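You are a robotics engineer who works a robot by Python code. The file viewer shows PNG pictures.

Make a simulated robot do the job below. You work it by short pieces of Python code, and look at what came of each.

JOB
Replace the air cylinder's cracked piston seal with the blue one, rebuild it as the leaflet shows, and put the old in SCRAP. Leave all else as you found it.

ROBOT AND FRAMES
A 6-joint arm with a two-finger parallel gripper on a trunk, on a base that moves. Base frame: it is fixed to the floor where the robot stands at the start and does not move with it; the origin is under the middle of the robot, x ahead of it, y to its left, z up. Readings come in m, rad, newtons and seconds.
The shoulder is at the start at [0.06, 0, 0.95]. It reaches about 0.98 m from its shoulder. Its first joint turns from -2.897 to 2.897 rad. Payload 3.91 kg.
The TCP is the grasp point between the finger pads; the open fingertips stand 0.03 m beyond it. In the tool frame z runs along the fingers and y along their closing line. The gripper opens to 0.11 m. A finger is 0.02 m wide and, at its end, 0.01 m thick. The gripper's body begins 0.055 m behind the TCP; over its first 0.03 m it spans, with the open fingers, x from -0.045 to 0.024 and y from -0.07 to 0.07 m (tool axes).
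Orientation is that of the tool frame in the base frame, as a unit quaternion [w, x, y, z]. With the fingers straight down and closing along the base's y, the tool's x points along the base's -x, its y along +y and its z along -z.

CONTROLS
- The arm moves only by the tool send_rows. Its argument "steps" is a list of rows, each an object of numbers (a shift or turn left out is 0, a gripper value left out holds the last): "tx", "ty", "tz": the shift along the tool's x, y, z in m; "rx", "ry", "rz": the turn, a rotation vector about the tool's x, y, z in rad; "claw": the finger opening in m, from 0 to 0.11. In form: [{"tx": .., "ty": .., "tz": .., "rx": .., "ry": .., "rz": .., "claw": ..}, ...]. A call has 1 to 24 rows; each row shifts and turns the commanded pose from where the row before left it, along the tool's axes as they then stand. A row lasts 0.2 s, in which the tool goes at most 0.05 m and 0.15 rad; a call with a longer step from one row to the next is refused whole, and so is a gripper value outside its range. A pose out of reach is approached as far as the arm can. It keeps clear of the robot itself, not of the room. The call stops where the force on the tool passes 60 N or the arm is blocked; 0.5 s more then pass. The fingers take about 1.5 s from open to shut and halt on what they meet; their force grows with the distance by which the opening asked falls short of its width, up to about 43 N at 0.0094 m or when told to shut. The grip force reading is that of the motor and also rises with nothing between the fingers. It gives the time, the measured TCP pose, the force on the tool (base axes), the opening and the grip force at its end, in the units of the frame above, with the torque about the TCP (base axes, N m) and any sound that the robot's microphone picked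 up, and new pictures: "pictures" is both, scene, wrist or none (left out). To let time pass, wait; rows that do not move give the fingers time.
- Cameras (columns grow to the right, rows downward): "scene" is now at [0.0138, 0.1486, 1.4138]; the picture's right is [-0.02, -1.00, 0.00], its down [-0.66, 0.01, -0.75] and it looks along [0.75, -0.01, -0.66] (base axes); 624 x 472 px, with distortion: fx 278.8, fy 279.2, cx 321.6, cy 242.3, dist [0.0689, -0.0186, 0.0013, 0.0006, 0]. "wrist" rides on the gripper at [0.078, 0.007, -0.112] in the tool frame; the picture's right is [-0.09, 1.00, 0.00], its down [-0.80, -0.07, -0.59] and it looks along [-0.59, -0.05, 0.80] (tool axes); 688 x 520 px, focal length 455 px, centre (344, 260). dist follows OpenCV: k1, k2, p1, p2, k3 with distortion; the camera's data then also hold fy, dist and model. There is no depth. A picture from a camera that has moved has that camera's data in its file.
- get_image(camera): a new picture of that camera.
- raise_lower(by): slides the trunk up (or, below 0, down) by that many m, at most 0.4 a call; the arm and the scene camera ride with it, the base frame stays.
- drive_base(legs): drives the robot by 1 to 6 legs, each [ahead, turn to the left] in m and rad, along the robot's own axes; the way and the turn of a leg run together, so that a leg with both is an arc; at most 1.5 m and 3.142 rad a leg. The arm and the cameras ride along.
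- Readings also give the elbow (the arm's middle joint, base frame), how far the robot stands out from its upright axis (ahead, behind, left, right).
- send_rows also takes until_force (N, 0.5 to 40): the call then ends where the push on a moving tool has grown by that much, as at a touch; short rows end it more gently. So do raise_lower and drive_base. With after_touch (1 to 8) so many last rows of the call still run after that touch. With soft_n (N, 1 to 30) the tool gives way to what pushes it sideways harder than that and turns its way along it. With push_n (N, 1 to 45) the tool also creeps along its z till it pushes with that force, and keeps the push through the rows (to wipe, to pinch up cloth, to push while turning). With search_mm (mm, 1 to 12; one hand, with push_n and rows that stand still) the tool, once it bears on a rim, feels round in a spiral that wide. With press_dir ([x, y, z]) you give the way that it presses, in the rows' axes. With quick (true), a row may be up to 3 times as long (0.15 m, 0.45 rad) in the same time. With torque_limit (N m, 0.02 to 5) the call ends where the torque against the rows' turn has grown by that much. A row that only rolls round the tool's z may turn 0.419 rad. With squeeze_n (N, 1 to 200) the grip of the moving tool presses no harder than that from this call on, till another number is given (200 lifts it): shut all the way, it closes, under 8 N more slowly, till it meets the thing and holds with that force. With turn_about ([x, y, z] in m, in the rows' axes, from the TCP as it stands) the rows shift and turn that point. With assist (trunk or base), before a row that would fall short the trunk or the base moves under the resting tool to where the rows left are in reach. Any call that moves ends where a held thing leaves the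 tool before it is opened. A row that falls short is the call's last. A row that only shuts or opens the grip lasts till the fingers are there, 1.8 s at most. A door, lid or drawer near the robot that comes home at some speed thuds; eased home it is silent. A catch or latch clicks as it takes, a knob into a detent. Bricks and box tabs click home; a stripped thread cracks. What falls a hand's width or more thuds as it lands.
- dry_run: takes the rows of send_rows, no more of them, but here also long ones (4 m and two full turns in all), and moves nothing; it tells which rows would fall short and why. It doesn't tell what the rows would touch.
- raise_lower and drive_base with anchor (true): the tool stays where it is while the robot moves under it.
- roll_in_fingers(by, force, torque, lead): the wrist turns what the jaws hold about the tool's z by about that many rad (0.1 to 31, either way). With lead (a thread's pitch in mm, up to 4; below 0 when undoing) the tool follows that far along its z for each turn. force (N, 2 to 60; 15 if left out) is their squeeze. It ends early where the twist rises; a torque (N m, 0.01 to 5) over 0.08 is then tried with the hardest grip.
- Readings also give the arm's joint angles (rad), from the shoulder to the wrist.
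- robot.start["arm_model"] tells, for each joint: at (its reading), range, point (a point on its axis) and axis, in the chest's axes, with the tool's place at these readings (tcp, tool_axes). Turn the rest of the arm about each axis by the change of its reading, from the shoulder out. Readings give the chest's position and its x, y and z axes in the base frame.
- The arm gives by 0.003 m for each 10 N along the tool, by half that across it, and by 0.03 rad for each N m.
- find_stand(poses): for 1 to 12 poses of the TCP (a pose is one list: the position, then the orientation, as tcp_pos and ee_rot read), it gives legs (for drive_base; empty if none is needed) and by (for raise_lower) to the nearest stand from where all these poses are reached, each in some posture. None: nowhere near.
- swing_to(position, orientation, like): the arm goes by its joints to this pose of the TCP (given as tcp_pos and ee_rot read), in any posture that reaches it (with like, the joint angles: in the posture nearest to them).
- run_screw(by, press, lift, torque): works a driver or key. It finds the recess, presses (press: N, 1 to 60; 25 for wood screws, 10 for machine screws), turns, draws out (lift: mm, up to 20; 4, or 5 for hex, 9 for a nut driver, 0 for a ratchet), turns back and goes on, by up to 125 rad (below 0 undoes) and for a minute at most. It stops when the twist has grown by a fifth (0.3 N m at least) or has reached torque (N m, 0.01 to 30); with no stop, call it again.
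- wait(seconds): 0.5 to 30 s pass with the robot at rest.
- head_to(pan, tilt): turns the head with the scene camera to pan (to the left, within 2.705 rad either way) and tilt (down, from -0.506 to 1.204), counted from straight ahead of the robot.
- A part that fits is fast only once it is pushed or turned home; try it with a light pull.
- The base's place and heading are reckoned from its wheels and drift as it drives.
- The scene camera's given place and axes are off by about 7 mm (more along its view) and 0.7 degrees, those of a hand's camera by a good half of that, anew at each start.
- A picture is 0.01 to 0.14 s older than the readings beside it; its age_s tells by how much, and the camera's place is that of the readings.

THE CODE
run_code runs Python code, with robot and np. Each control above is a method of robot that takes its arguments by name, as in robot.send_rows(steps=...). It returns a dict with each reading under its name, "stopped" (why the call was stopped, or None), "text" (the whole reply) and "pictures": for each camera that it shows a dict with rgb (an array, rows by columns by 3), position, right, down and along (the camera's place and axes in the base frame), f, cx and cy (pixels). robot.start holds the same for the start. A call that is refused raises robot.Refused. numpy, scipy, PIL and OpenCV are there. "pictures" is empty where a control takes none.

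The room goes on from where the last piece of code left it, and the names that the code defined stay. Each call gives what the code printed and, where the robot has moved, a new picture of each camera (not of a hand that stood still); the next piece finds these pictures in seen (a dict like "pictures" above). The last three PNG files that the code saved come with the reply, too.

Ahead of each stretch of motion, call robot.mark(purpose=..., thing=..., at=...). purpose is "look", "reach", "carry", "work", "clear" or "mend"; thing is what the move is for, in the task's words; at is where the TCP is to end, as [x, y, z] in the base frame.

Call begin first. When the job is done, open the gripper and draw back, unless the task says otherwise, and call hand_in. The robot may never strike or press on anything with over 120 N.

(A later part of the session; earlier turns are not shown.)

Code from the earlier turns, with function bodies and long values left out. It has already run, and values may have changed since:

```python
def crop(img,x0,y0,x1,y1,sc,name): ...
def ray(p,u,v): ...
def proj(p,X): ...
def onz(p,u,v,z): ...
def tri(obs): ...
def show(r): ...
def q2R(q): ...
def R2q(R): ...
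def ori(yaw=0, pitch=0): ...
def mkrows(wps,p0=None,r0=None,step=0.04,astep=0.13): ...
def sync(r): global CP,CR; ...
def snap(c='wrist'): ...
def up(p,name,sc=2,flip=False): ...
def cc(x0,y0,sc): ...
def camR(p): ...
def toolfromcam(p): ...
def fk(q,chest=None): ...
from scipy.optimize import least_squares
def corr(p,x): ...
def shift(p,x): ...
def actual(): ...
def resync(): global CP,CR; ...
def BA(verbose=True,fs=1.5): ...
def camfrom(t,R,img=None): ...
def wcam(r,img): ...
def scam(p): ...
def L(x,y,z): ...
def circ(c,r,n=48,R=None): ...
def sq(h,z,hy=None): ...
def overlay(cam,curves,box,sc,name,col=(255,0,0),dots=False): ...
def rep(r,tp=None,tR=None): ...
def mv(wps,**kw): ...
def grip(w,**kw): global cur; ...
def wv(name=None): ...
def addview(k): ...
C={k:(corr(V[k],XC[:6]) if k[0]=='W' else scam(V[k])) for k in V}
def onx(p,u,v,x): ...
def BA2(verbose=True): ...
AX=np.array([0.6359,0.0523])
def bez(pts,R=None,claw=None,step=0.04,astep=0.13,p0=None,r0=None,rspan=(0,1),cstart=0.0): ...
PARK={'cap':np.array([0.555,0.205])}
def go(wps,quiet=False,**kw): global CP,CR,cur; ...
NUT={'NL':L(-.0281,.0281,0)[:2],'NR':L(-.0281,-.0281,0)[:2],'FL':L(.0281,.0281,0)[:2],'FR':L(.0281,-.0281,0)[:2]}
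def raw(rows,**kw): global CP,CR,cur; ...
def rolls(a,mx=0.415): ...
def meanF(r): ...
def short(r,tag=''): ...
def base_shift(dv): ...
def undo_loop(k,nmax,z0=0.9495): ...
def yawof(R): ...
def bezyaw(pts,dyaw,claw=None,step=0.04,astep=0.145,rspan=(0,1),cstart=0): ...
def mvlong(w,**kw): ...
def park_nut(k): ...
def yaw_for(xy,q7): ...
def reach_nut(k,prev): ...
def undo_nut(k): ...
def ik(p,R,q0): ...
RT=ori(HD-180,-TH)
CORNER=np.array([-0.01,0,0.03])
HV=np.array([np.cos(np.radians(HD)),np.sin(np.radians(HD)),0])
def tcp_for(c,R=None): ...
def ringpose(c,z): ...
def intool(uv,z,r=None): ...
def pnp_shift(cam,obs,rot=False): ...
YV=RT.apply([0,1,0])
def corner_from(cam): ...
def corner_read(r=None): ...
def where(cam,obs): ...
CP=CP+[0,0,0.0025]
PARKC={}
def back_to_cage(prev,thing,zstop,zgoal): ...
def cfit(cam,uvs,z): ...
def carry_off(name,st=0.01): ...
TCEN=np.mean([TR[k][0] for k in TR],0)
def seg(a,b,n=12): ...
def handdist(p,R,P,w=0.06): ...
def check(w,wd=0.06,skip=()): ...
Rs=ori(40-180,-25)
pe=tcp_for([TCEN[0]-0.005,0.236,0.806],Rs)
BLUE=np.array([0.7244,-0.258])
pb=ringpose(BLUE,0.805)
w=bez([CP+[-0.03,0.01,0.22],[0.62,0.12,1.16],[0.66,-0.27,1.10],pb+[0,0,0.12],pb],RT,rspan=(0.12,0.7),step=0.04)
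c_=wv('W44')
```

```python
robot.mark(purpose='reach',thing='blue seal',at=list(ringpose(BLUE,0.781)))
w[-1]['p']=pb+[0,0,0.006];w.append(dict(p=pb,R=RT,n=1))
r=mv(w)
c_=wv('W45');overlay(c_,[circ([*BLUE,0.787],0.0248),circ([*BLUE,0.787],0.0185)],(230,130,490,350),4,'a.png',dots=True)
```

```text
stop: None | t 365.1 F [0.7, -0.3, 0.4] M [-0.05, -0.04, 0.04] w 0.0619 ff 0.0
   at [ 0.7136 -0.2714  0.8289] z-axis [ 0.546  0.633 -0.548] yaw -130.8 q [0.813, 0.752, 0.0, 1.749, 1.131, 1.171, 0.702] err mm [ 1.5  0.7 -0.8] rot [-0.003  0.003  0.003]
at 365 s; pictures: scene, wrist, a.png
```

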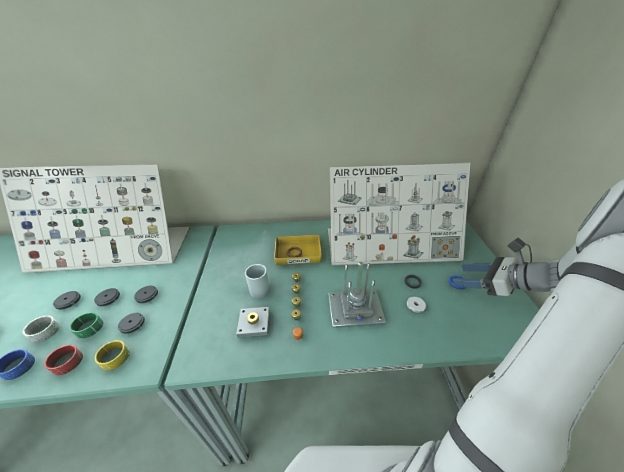

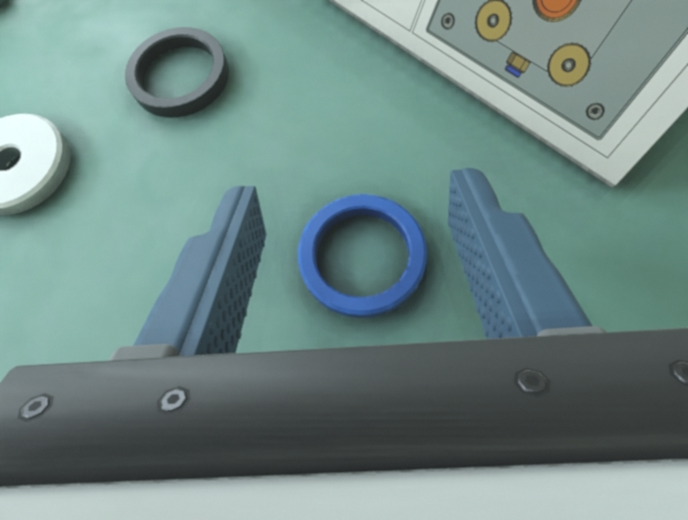

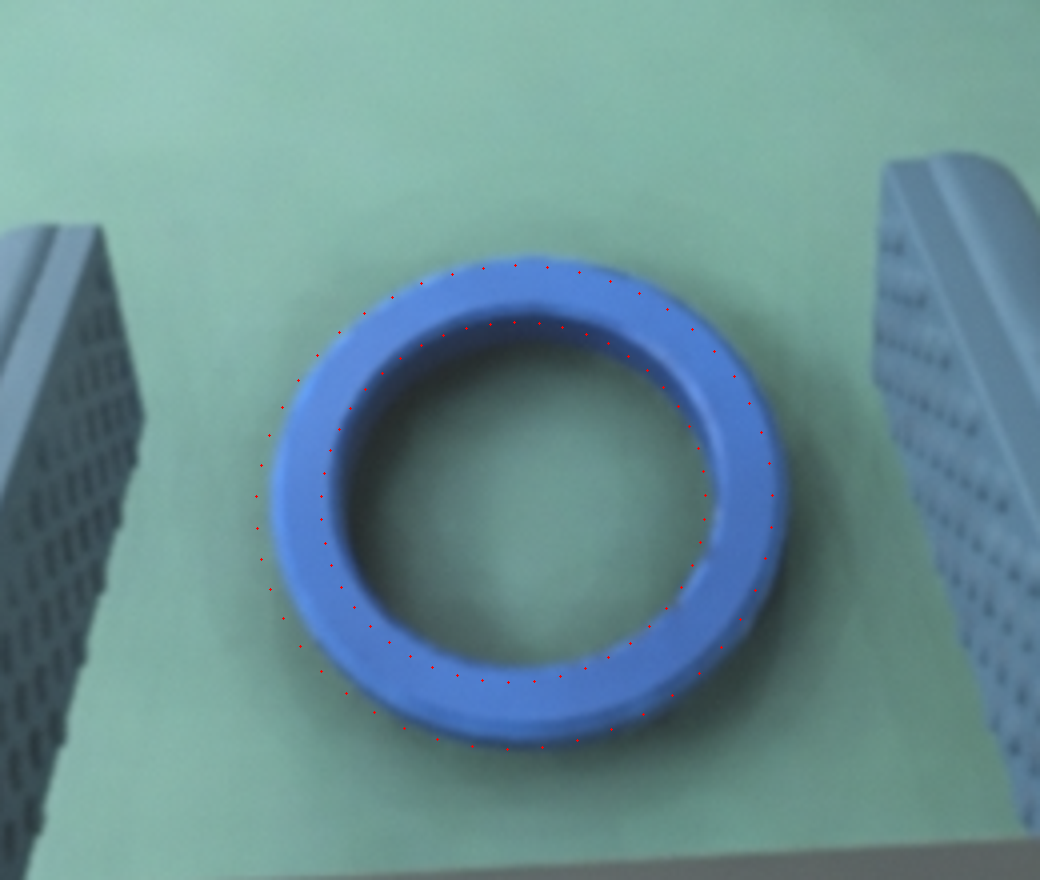

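```python
h_=cc(230,130,4)
res_=cfit(C['W45'],[h_(*uv) for uv in[(272,500),(330,340),(530,256),(700,315),(788,490),(735,650),(530,745),(345,680)]],0.7835);print(res_)
res2=cfit(C['W45'],[h_(*uv) for uv in[(328,490),(385,365),(525,305),(670,360),(722,490),(680,605),(530,668),(385,618)]],0.787);print(res2)
BLUE=(res_[0][:2]+res2[0][:2])/2
r=mv([dict(p=ringpose(BLUE,0.790),R=RT,step=0.008),dict(p=ringpose(BLUE,0.7818),R=RT,step=0.003)],until_force=4)
print(np.array(r['tcp_pos'])+q2R(r['ee_rot']).apply(CORNER),BLUE)
c_=wv('W46');crop(c_['rgb'],230,110,490,330,4,'a.png')
```

```text
(array([ 0.7267, -0.2573,  0.0257]), 'ahead -174.1 side 271.6', 0.0005)
(array([ 0.7263, -0.2578,  0.0189]), 'ahead -174.7 side 271.7', 0.0003)
stop: None | t 366.8 F [-0.7, -0.1, 1.1] M [-0.01, 0.0, 0.04] w 0.0619 ff 0.0
   at [ 0.715  -0.2716  0.8065] z-axis [ 0.549  0.632 -0.547] yaw -131.0 q [0.812, 0.796, 0.0, 1.74, 1.147, 1.154, 0.667] err mm [ 0.8  0.1 -0. ] rot [-0.003  0.001  0.   ]
[ 0.7279 -0.2568  0.7817] [ 0.7265 -0.2576]
at 367 s; pictures: scene, wrist, a.png
```

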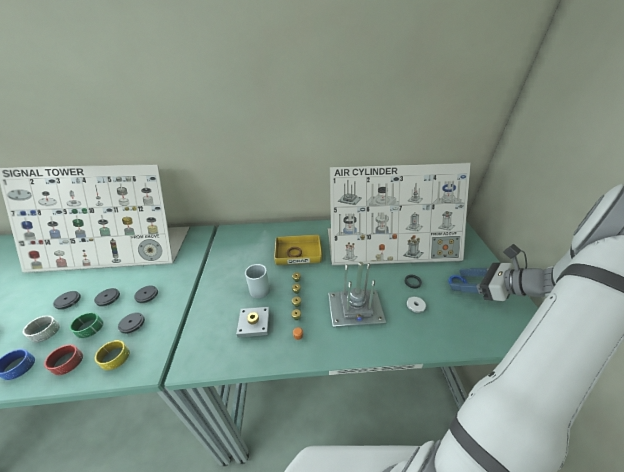

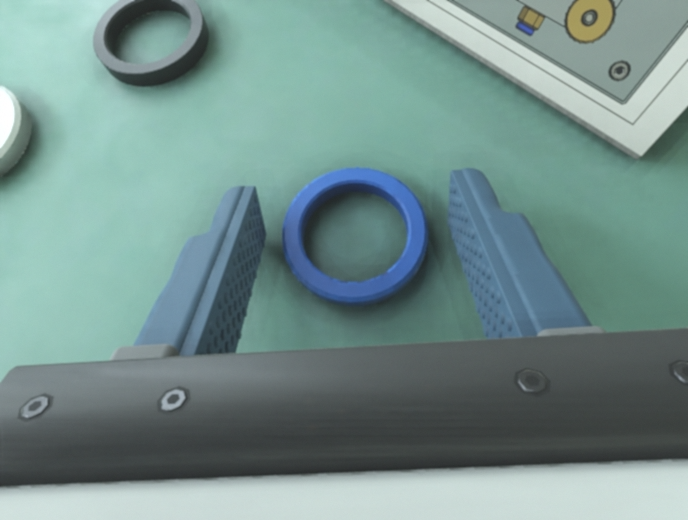

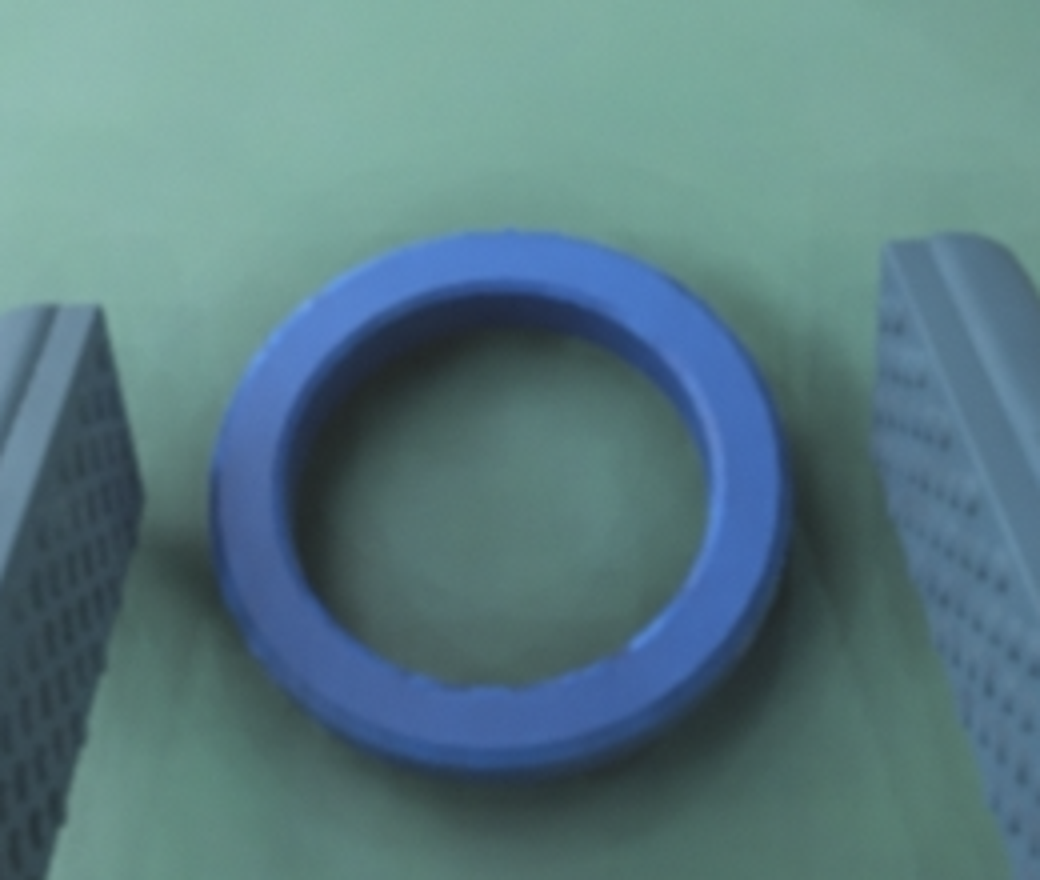

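```python
r=mv([dict(p=CP-0.0016*HV,claw=0.056,n=1)])
r=grip(0.0442)
c_=wv('W47');crop(c_['rgb'],230,110,490,330,4,'b.png')
robot.mark(purpose='carry',thing='blue seal',at=list(ringpose(AX,0.8315)))
top=ringpose(AX,0.968)
w=bez([CP+[0,0,0.13],CP+[-0.02,0.03,0.25],top+[0,0,0.075],top+[0,0,0.006]],RT)+[dict(p=top,R=RT,n=1)];check(w,0.05)
r=mv(w);corner_read()
c_=wv('W48');crop(c_['rgb'],230,110,490,360,4,'a.png')
```

```text
stop: None | t 367.5 F [0.2, 0.1, 0.4] M [0.01, -0.02, 0.01] w 0.056 ff 0.0
   at [ 0.7135 -0.2724  0.8062] z-axis [ 0.546  0.633 -0.548] yaw -130.8 q [0.815, 0.796, 0.0, 1.742, 1.143, 1.155, 0.663] err mm [ 0.3  0.5 -0.3] rot [-0.003  0.003  0.003]
stop: None | t 368.1 F [0.2, 0.1, 0.1] M [0.03, -0.05, 0.01] w 0.0486 ff 19.3
   at [ 0.7136 -0.2724  0.8061] z-axis [ 0.548  0.631 -0.549] yaw -131.0 q [0.815, 0.798, 0.0, 1.742, 1.143, 1.155, 0.665] err mm [ 0.4  0.5 -0.4] rot [-0.004  0.004  0.   ]
   > mean force: [0.26, 0.1, 0.03]
13 {'cage': 0.028, 'leaflet': 0.084, 'nuts': 0.204, 'barrel': 0.256, 'tray': 0.248} 
 q min [ 0.31 -0.06  0.    1.75  1.09  0.89  0.73  0.  ] max [0.815 0.722 0.    2.428 1.41  1.24  1.059 0.   ]
stop: None | t 371.1 F [-0.1, -0.3, -0.7] M [0.0, 0.01, -0.04] w 0.0486 ff 19.3
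   at [0.6258 0.0382 0.9916] z-axis [ 0.546  0.633 -0.548] yaw -130.8 q [0.307, -0.028, 0.0, 2.426, 1.408, 0.892, 0.923] err mm [ 2.2  0.  -1.1] rot [-0.003  0.003  0.003]
   corner by reading: ahead 2.3 side 1.5 z 0.9668
at 371 s; pictures: scene, wrist, b.png, a.png
```

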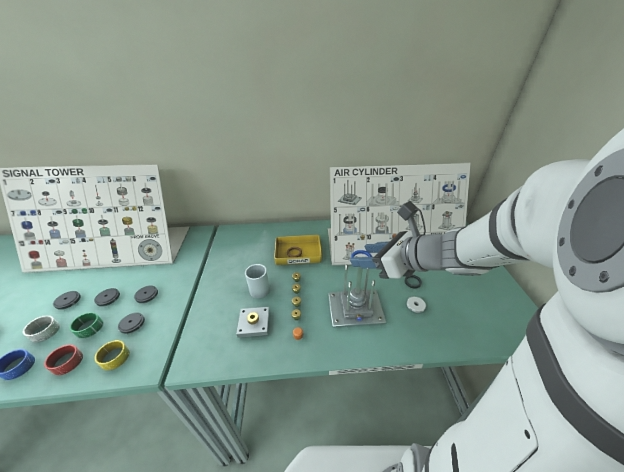

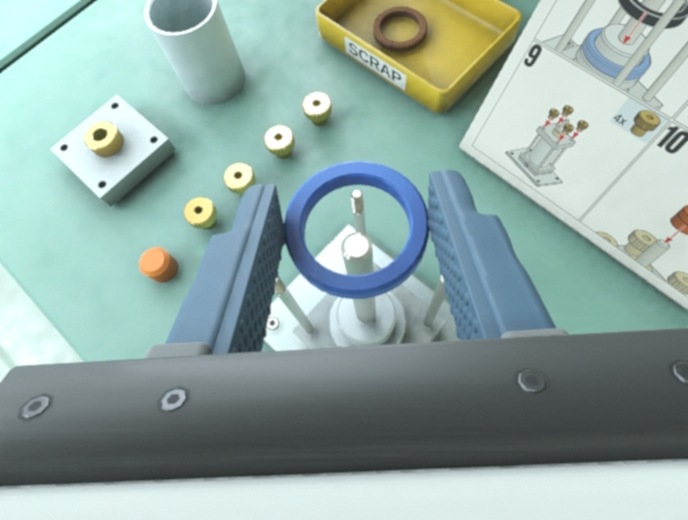

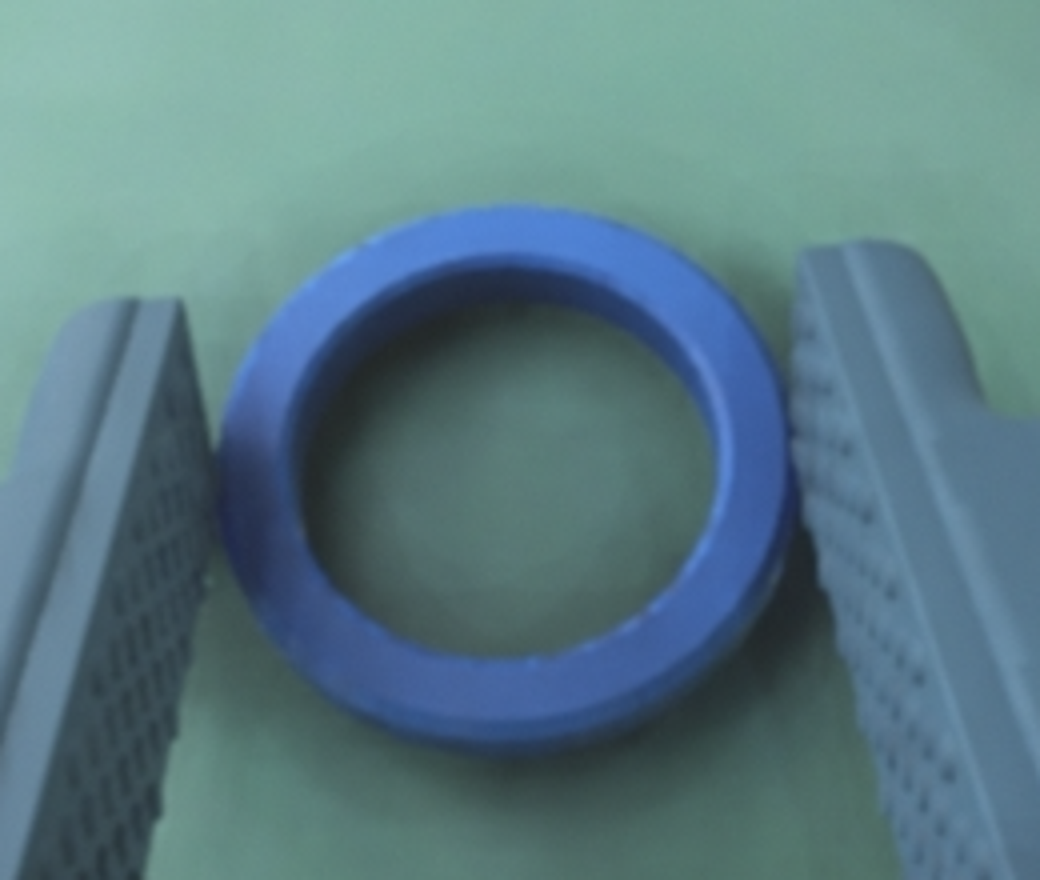

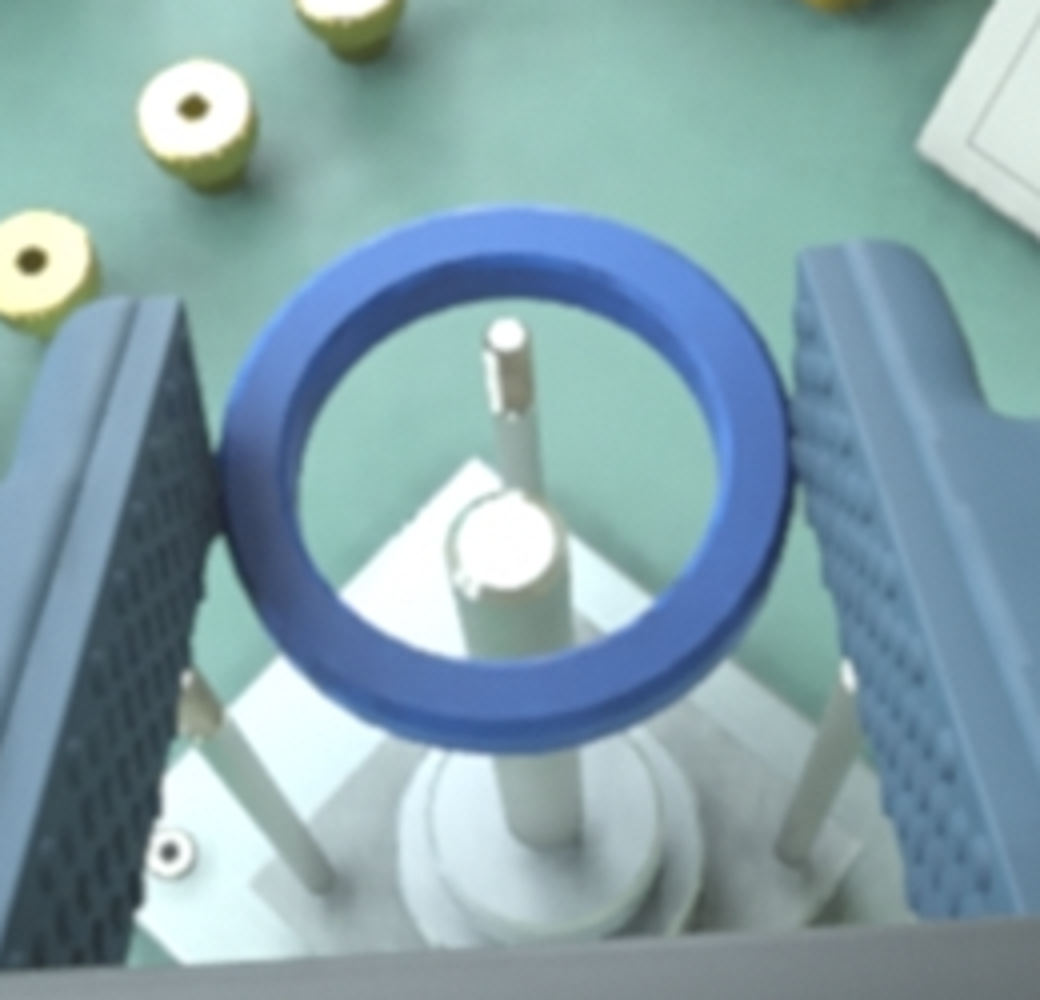

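```python
o_=-0.0005*YV
r=mv([dict(p=ringpose(AX,0.93)+o_,R=RT,step=0.012),dict(p=ringpose(AX,0.912)+o_,step=0.005),dict(p=ringpose(AX,0.8535)+o_,step=0.01)],until_force=5);corner_read()
c_=wv('W49');crop(c_['rgb'],100,20,600,350,2.4,'a.png');crop(c_['rgb'],270,145,450,325,6,'b.png')
```

```text
stop: None | t 376.2 F [0.4, -0.1, 0.1] M [-0.02, -0.01, 0.02] w 0.0486 ff 19.4
   at [0.6227 0.0376 0.8784] z-axis [ 0.546  0.633 -0.548] yaw -130.8 q [0.311, 0.264, 0.0, 2.529, 1.73, 0.892, 0.415] err mm [-0.5 -0.9  0.2] rot [-0.003  0.003  0.003]
   corner by reading: ahead -0.1 side -0.4 z 0.8536
at 376 s; pictures: scene, wrist, a.png, b.png
```

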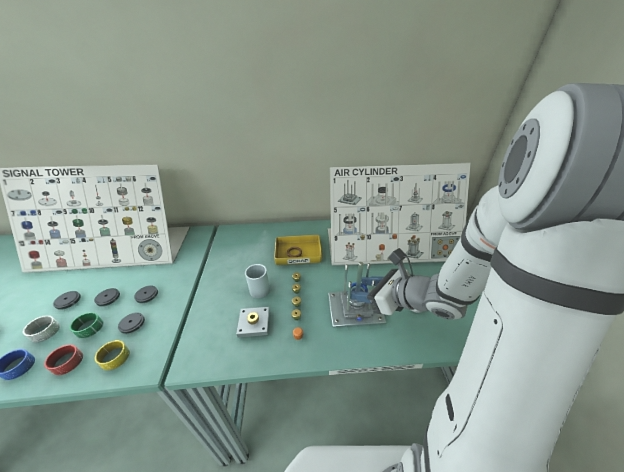

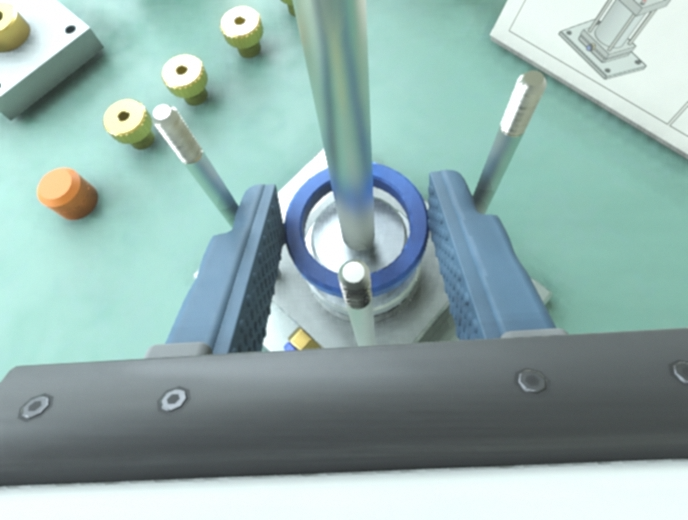

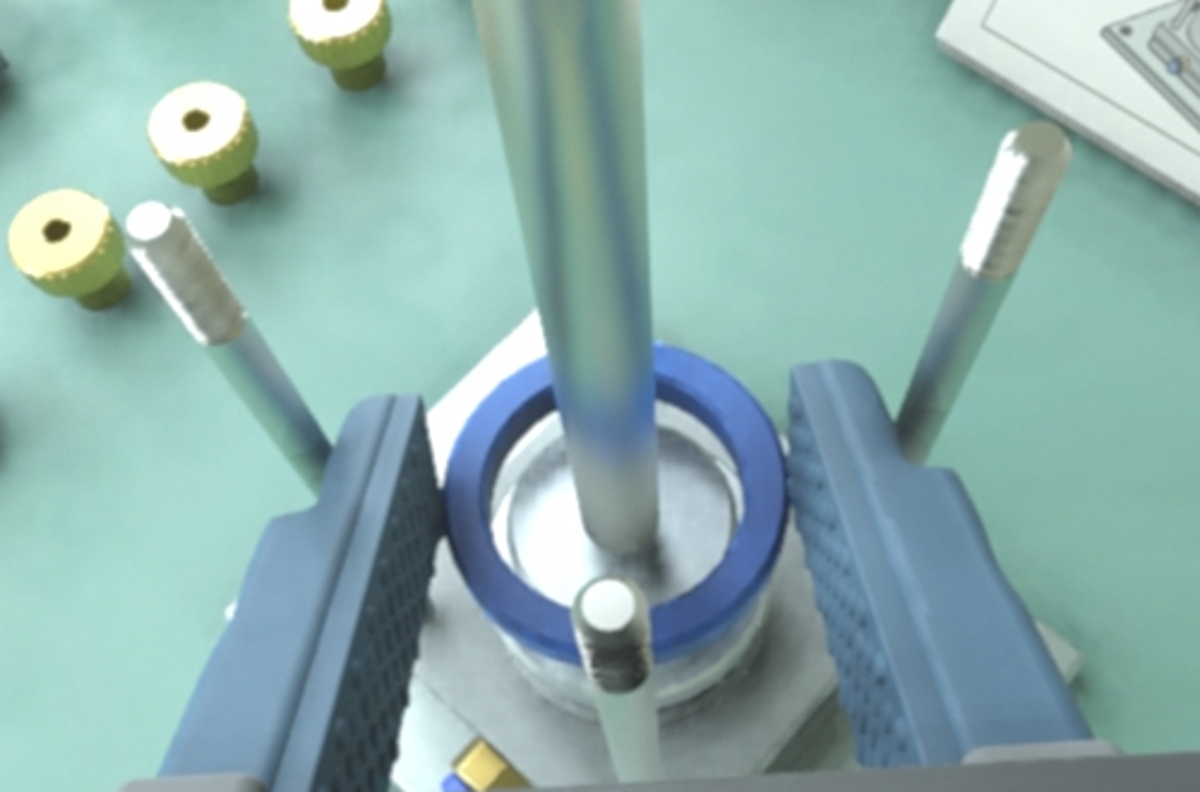

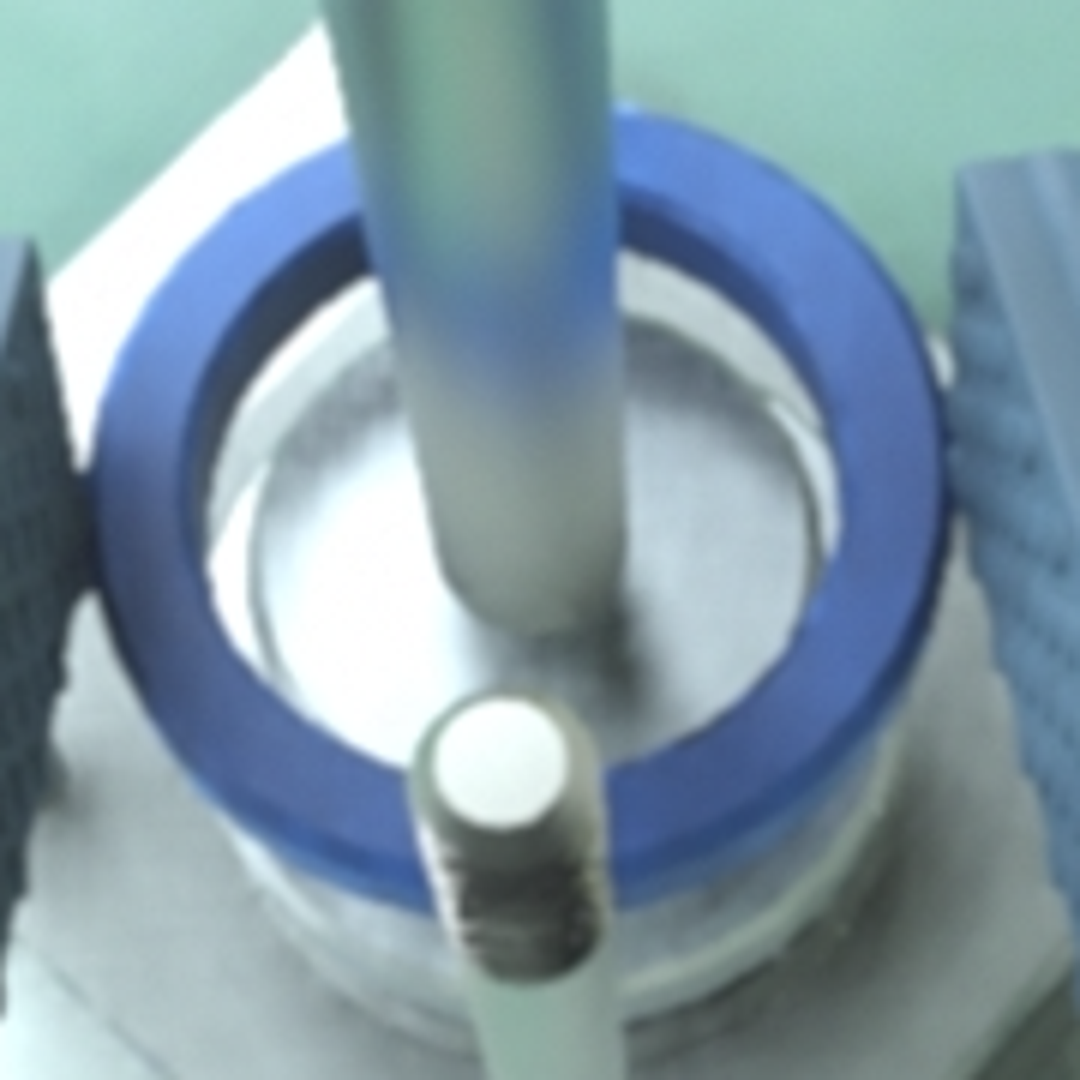

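```python
h_=cc(100,20,2.4)
c2,cn=where(C['W49'],[([*NUT['NL'],0.922],h_(149,222)),([*NUT['FR'],0.922],h_(1042,141)),([*NUT['NR'],0.922],h_(607,604))])
h_=cc(270,145,6)
def cfit2(cam,uvs,rad):
    """circle of known radius, free height"""
    def f_(x):
        pts=np.array([onz(cam,*uv,x[2]) for uv in uvs]);return np.hypot(pts[:,0]-x[0],pts[:,1]-x[1])-rad
    so=least_squares(f_,[*AX,0.85]);d_=np.r_[so.x[:2]-AX,0];return so.x,'ahead %.1f side %.1f'%(d_@HV*1000,d_@YV*1000)
inner=[h_(*uv) for uv in[(178,480),(235,305),(355,208),(625,182),(780,285),(852,480),(790,665),(640,765),(390,765),(235,650)]]
hub=[h_(*uv) for uv in[(258,560),(285,450),(385,345),(630,320),(765,405),(812,540),(280,670)]]
for z in(0.858,0.860,0.862):print('seal top',z,cfit(c2,inner,z))
for z in(0.846,0.847):print('hub top',z,cfit(c2,hub,z))
```

```text
shift mm [-1.2 -0.5  0.9  0.5 -0.2 -0.5] res [ 0.2 -0.3 -0.2 -0.2 -0.   0.4]
   corner by picture: ahead -1.3 side -0.9 z 0.8545
seal top 0.858 (array([0.6352, 0.0531, 0.0195]), 'ahead 0.1 side -1.1', 0.0004)
seal top 0.86 (array([0.6346, 0.0523, 0.0192]), 'ahead -0.8 side -1.0', 0.0004)
seal top 0.862 (array([0.634 , 0.0516, 0.0189]), 'ahead -1.8 side -0.9', 0.0004)
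hub top 0.846 (array([0.6353, 0.0525, 0.0171]), 'ahead -0.2 side -0.5', 0.0002)
hub top 0.847 (array([0.6351, 0.0522, 0.017 ]), 'ahead -0.6 side -0.5', 0.0002)
at 376 s; pictures: none, as the robot has not moved
```

```python
robot.mark(purpose='work',thing='blue seal',at=list(ringpose(AX,0.8315)))
p1=CP+0.0007*HV+0.0006*YV
r=mv([dict(p=p1+[0,0,-0.002],n=1),dict(p=p1+[0,0,-0.027],step=0.002)],until_force=6);corner_read()
c_=wv('W50');crop(c_['rgb'],80,0,600,350,2.3,'a.png');crop(c_['rgb'],270,145,450,325,6,'b.png')
```

```text
stop: stopped in row 14: the force on the tool changed by as much as was asked; the commanded pose now lies on the row's line, as far along as the tool got | t 379.6 F [1.3, -1.0, 1.9] M [0.02, -0.03, -0.02] w 0.0486 ff 19.2
   at [0.6242 0.0389 0.8557] z-axis [ 0.552  0.635 -0.541] yaw -131.0 q [0.309, 0.342, 0.0, 2.532, 1.796, 0.916, 0.312] err mm [0.  0.3 4.5] rot [ 0.004 -0.002  0.   ]
   corner by reading: ahead 2.0 side -0.1 z 0.8311
at 380 s; pictures: scene, wrist, a.png, b.png
```

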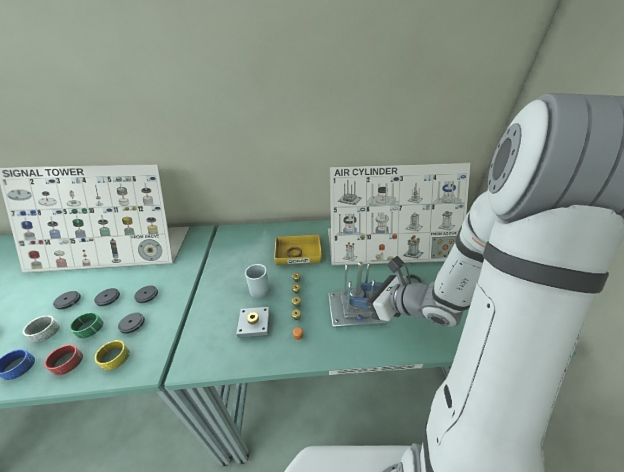

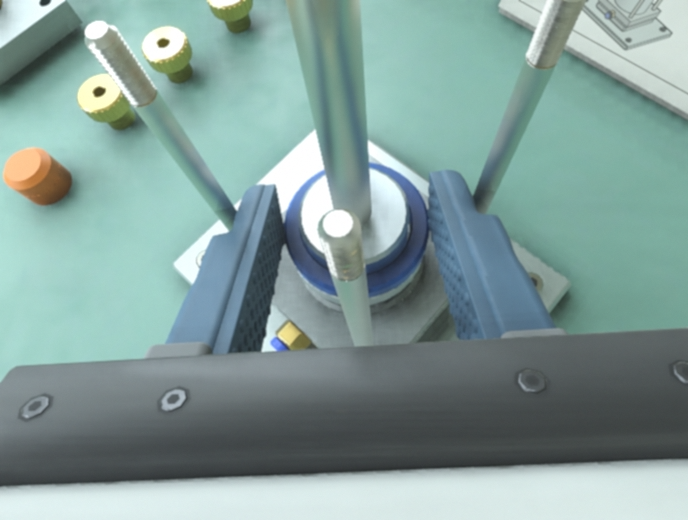

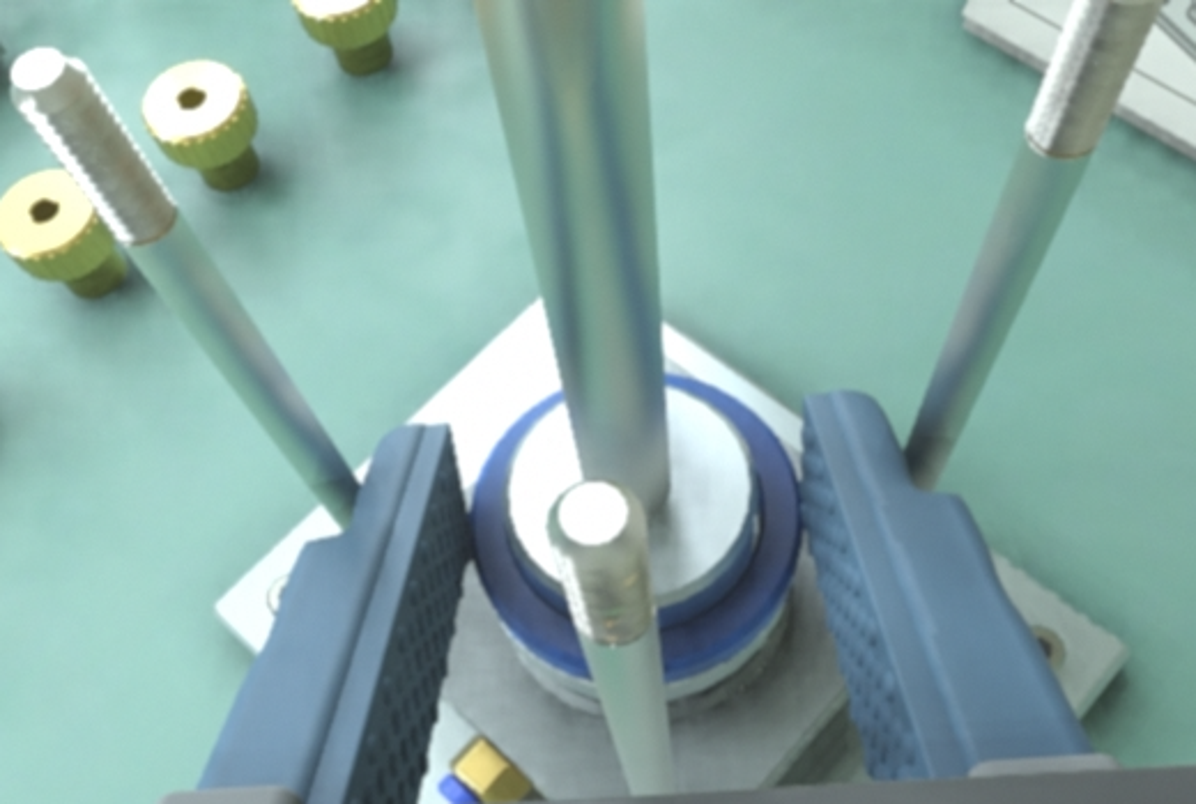

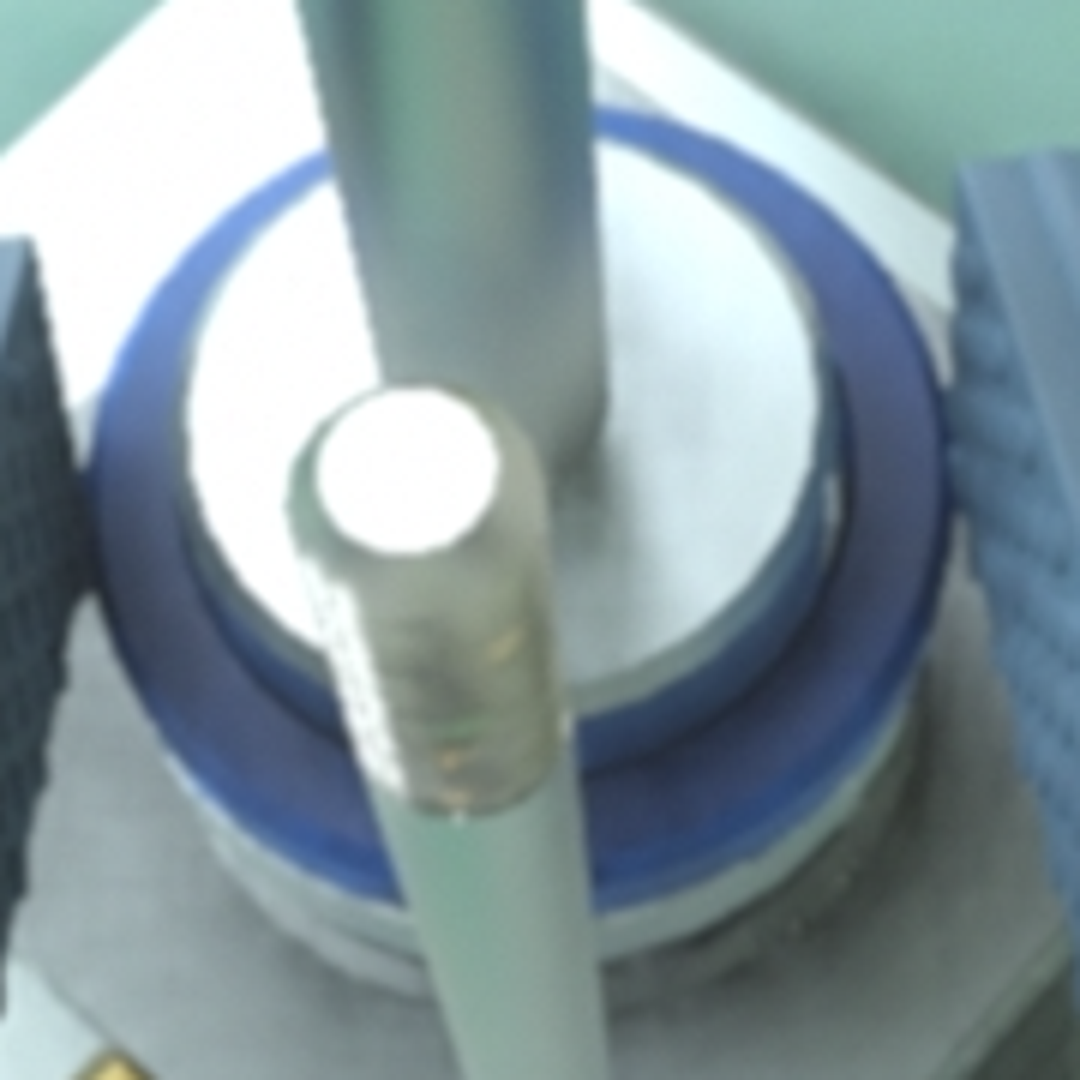

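```python
def leave_cage(thing,w_open,name):
    robot.mark(purpose='clear',thing=thing,at=list(ringpose(AX,0.96)))
    r=grip(w_open)
    r=mv([dict(p=CP+[0,0,0.014],step=0.004)]);corner_read()
    c_=wv(name);crop(c_['rgb'],270,145,450,335,5.5,'b.png')
leave_cage('blue seal',0.0519,'W51')
```

```text
stop: None | t 380.4 F [-0.6, -1.7, 0.7] M [0.01, -0.03, -0.05] w 0.0498 ff 0.5
   at [0.6242 0.0388 0.8555] z-axis [ 0.553  0.629 -0.547] yaw -131.2 q [0.307, 0.339, 0.0, 2.534, 1.799, 0.908, 0.311] err mm [ 0.   0.2 -0.2] rot [-0.004 -0.001 -0.003]
   > mean force: [0.1, -0.28, 0.56]
stop: None | t 381.8 F [1.3, -1.2, -0.6] M [0.03, 0.01, 0.0] w 0.0521 ff 0.2
   at [0.6234 0.0379 0.8709] z-axis [ 0.55   0.632 -0.546] yaw -131.0 q [0.309, 0.291, 0.0, 2.529, 1.756, 0.899, 0.377] err mm [-0.8 -0.7  1.2] rot [-0.002 -0.    -0.   ]
   corner by reading: ahead 0.6 side 0.1 z 0.8461
at 382 s; pictures: scene, wrist, b.png
```

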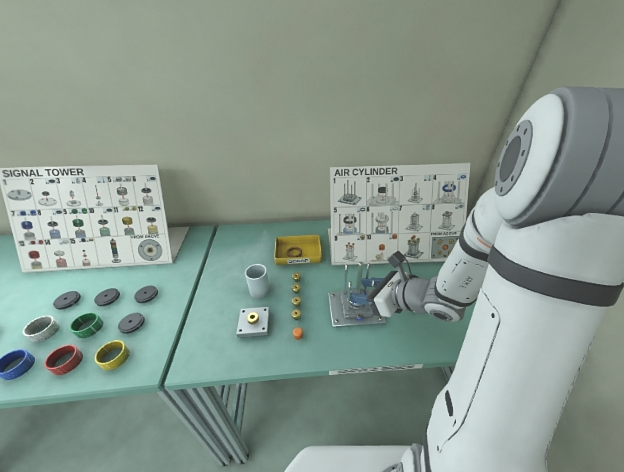

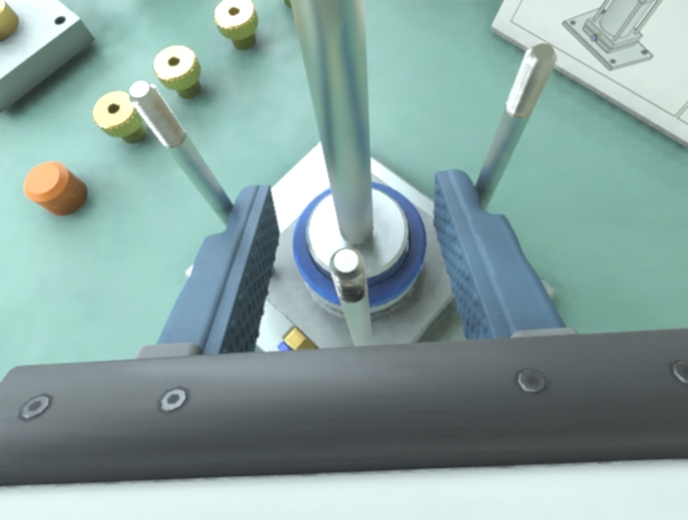

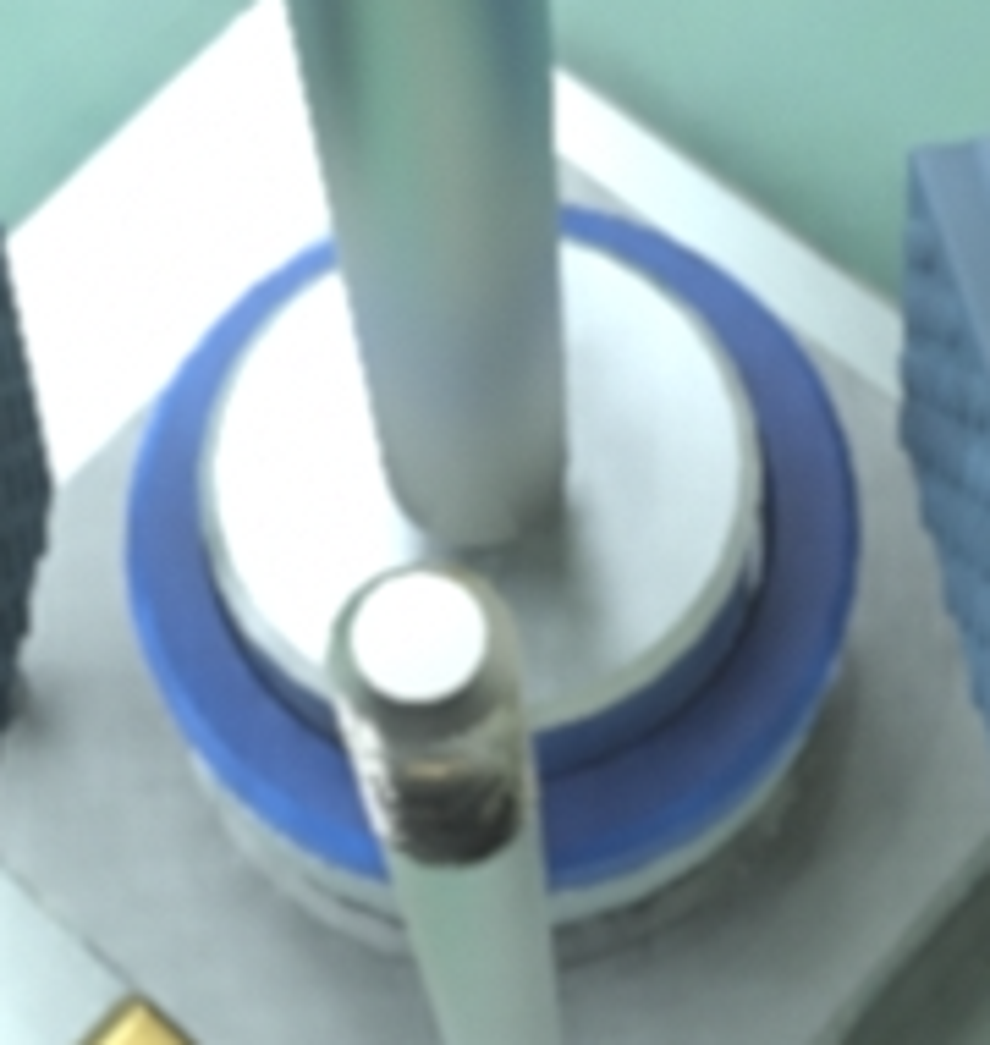

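```python
def cage_to_park(name,thing):
    pk=PARK[name]
    robot.mark(purpose='reach',thing=thing,at=list(ringpose(pk,0.782)))
    upp=np.array([CP[0],CP[1],ringpose(AX,0.955)[2]])
    w=[dict(p=CP+[0,0,0.012],R=RT,claw=0.046,step=0.006),dict(p=upp,R=RT,step=0.025)]
    w+=bez([upp+[0,0,0.055],ringpose(pk,1.02),ringpose(pk,0.90),ringpose(pk,0.806)],RT,p0=upp,r0=RT,claw=0.06,cstart=0.3)+[dict(p=ringpose(pk,0.80),n=1)]
    r=mv(w)
cage_to_park('ring','dark wear ring')
c_=wv('W52');overlay(c_,[circ([*PARK['ring'],0.788],0.024),circ([*PARK['ring'],0.788],0.019)],(230,130,490,350),4,'a.png',dots=True)
```

```text
stop: None | t 385.5 F [0.6, 0.4, -0.3] M [-0.01, -0.02, 0.01] w 0.0602 ff 0.1
   at [ 0.7185 -0.1434  0.8236] z-axis [ 0.55   0.632 -0.546] yaw -131.0 q [0.618, 0.637, 0.0, 2.032, 1.365, 1.019, 0.559] err mm [ 0.8 -1.3 -1.1] rot [-0.002 -0.    -0.   ]
at 385 s; pictures: scene, wrist, a.png
```

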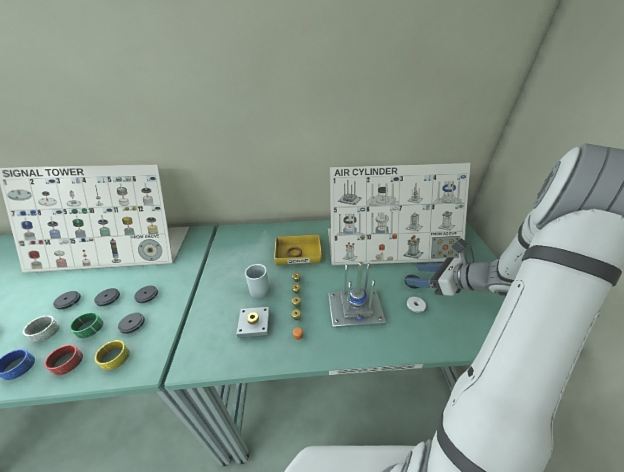

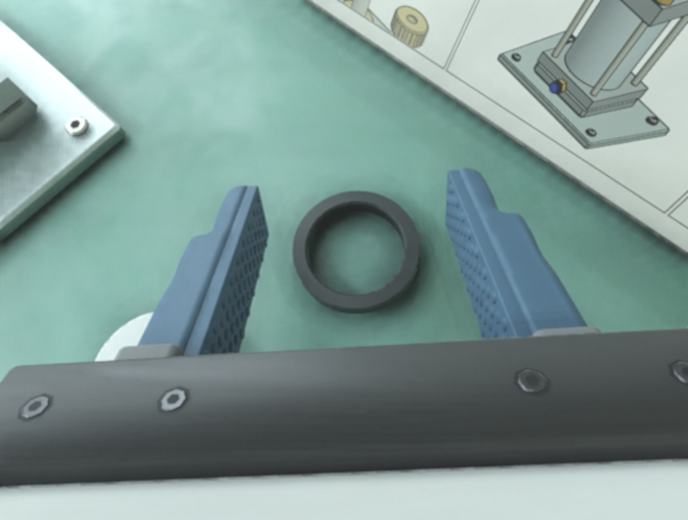

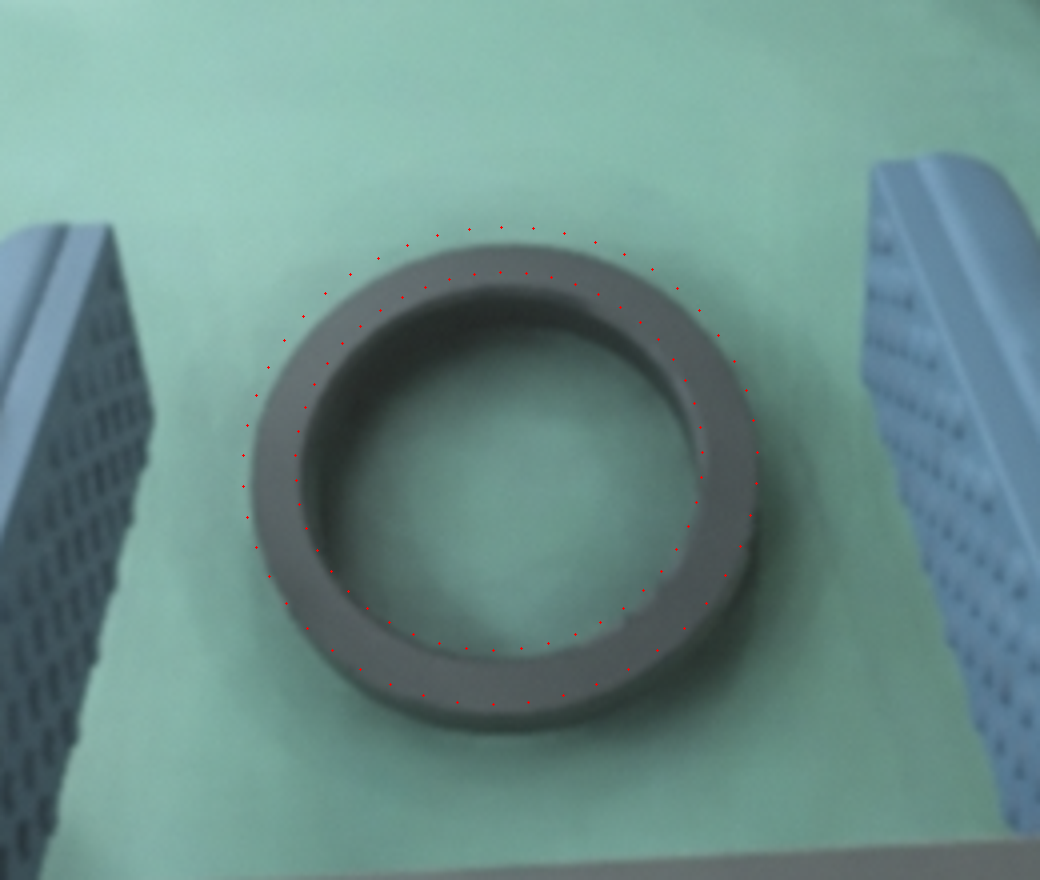

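```python
def pick_ring(name,thing,wg,zc,zs):
    p=PARKC[name].copy();p[2]=ringpose(PARK[name],zc)[2];p-=0.0004*HV
    r=mv([dict(p=p+[0,0,0.008],R=RT,step=0.006),dict(p=p,step=0.003,claw=0.056)])
    print(np.array(r['tcp_pos'])+q2R(r['ee_rot']).apply(CORNER))
    r=grip(wg)
    c_=wv();crop(c_['rgb'],230,110,490,330,4,'b.png')
    robot.mark(purpose='carry',thing=thing,at=list(ringpose(AX,zs)))
    top=ringpose(AX,0.968)
    w=bez([CP+[0,0,0.13],CP+[-0.0,0.02,0.25],top+[0,0,0.075],top+[0,0,0.006]],RT)+[dict(p=top,R=RT,n=1)];check(w,0.05)
    r=mv(w);corner_read()
pick_ring('ring','dark wear ring',0.043,0.7818,0.8403)
c_=wv('W53');crop(c_['rgb'],230,110,490,360,4,'a.png')
```

```text
stop: None | t 386.7 F [-0.5, 0.2, 0.5] M [0.0, -0.02, 0.0] w 0.056 ff 0.2
   at [ 0.7184 -0.1425  0.8064] z-axis [ 0.552  0.63  -0.546] yaw -131.1 q [0.618, 0.675, 0.0, 2.032, 1.388, 1.012, 0.517] err mm [ 0.9 -0.1 -0.1] rot [-0.003 -0.001 -0.002]
[ 0.7314 -0.1277  0.7816]
stop: None | t 387.5 F [0.1, 0.2, -0.9] M [0.0, 0.03, 0.0] w 0.0472 ff 17.3
   at [ 0.7185 -0.1425  0.8063] z-axis [ 0.552  0.63  -0.546] yaw -131.1 q [0.618, 0.675, 0.0, 2.03, 1.388, 1.012, 0.515] err mm [ 1.  -0.1 -0.2] rot [-0.003 -0.001 -0.002]
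   > mean force: [0.29, -0.32, 0.36]
11 {'cage': 0.028, 'leaflet': 0.077, 'nuts': 0.204, 'barrel': 0.256, 'tray': 0.248} 
 q min [ 0.31 -0.06  0.    2.03  1.21  0.89  0.61  0.  ] max [0.617 0.594 0.    2.428 1.41  1.083 1.079 0.   ]
stop: None | t 390.1 F [-0.1, -0.1, 0.4] M [0.02, -0.03, 0.01] w 0.0472 ff 16.2
   at [0.6237 0.0393 0.9938] z-axis [ 0.551  0.631 -0.546] yaw -131.1 q [0.305, -0.035, 0.0, 2.429, 1.41, 0.89, 0.925] err mm [0.1 1.1 1.1] rot [-0.001  0.    -0.002]
   corner by reading: ahead 1.9 side -0.6 z 0.9691
at 390 s; pictures: scene, wrist, b.png, a.png
```

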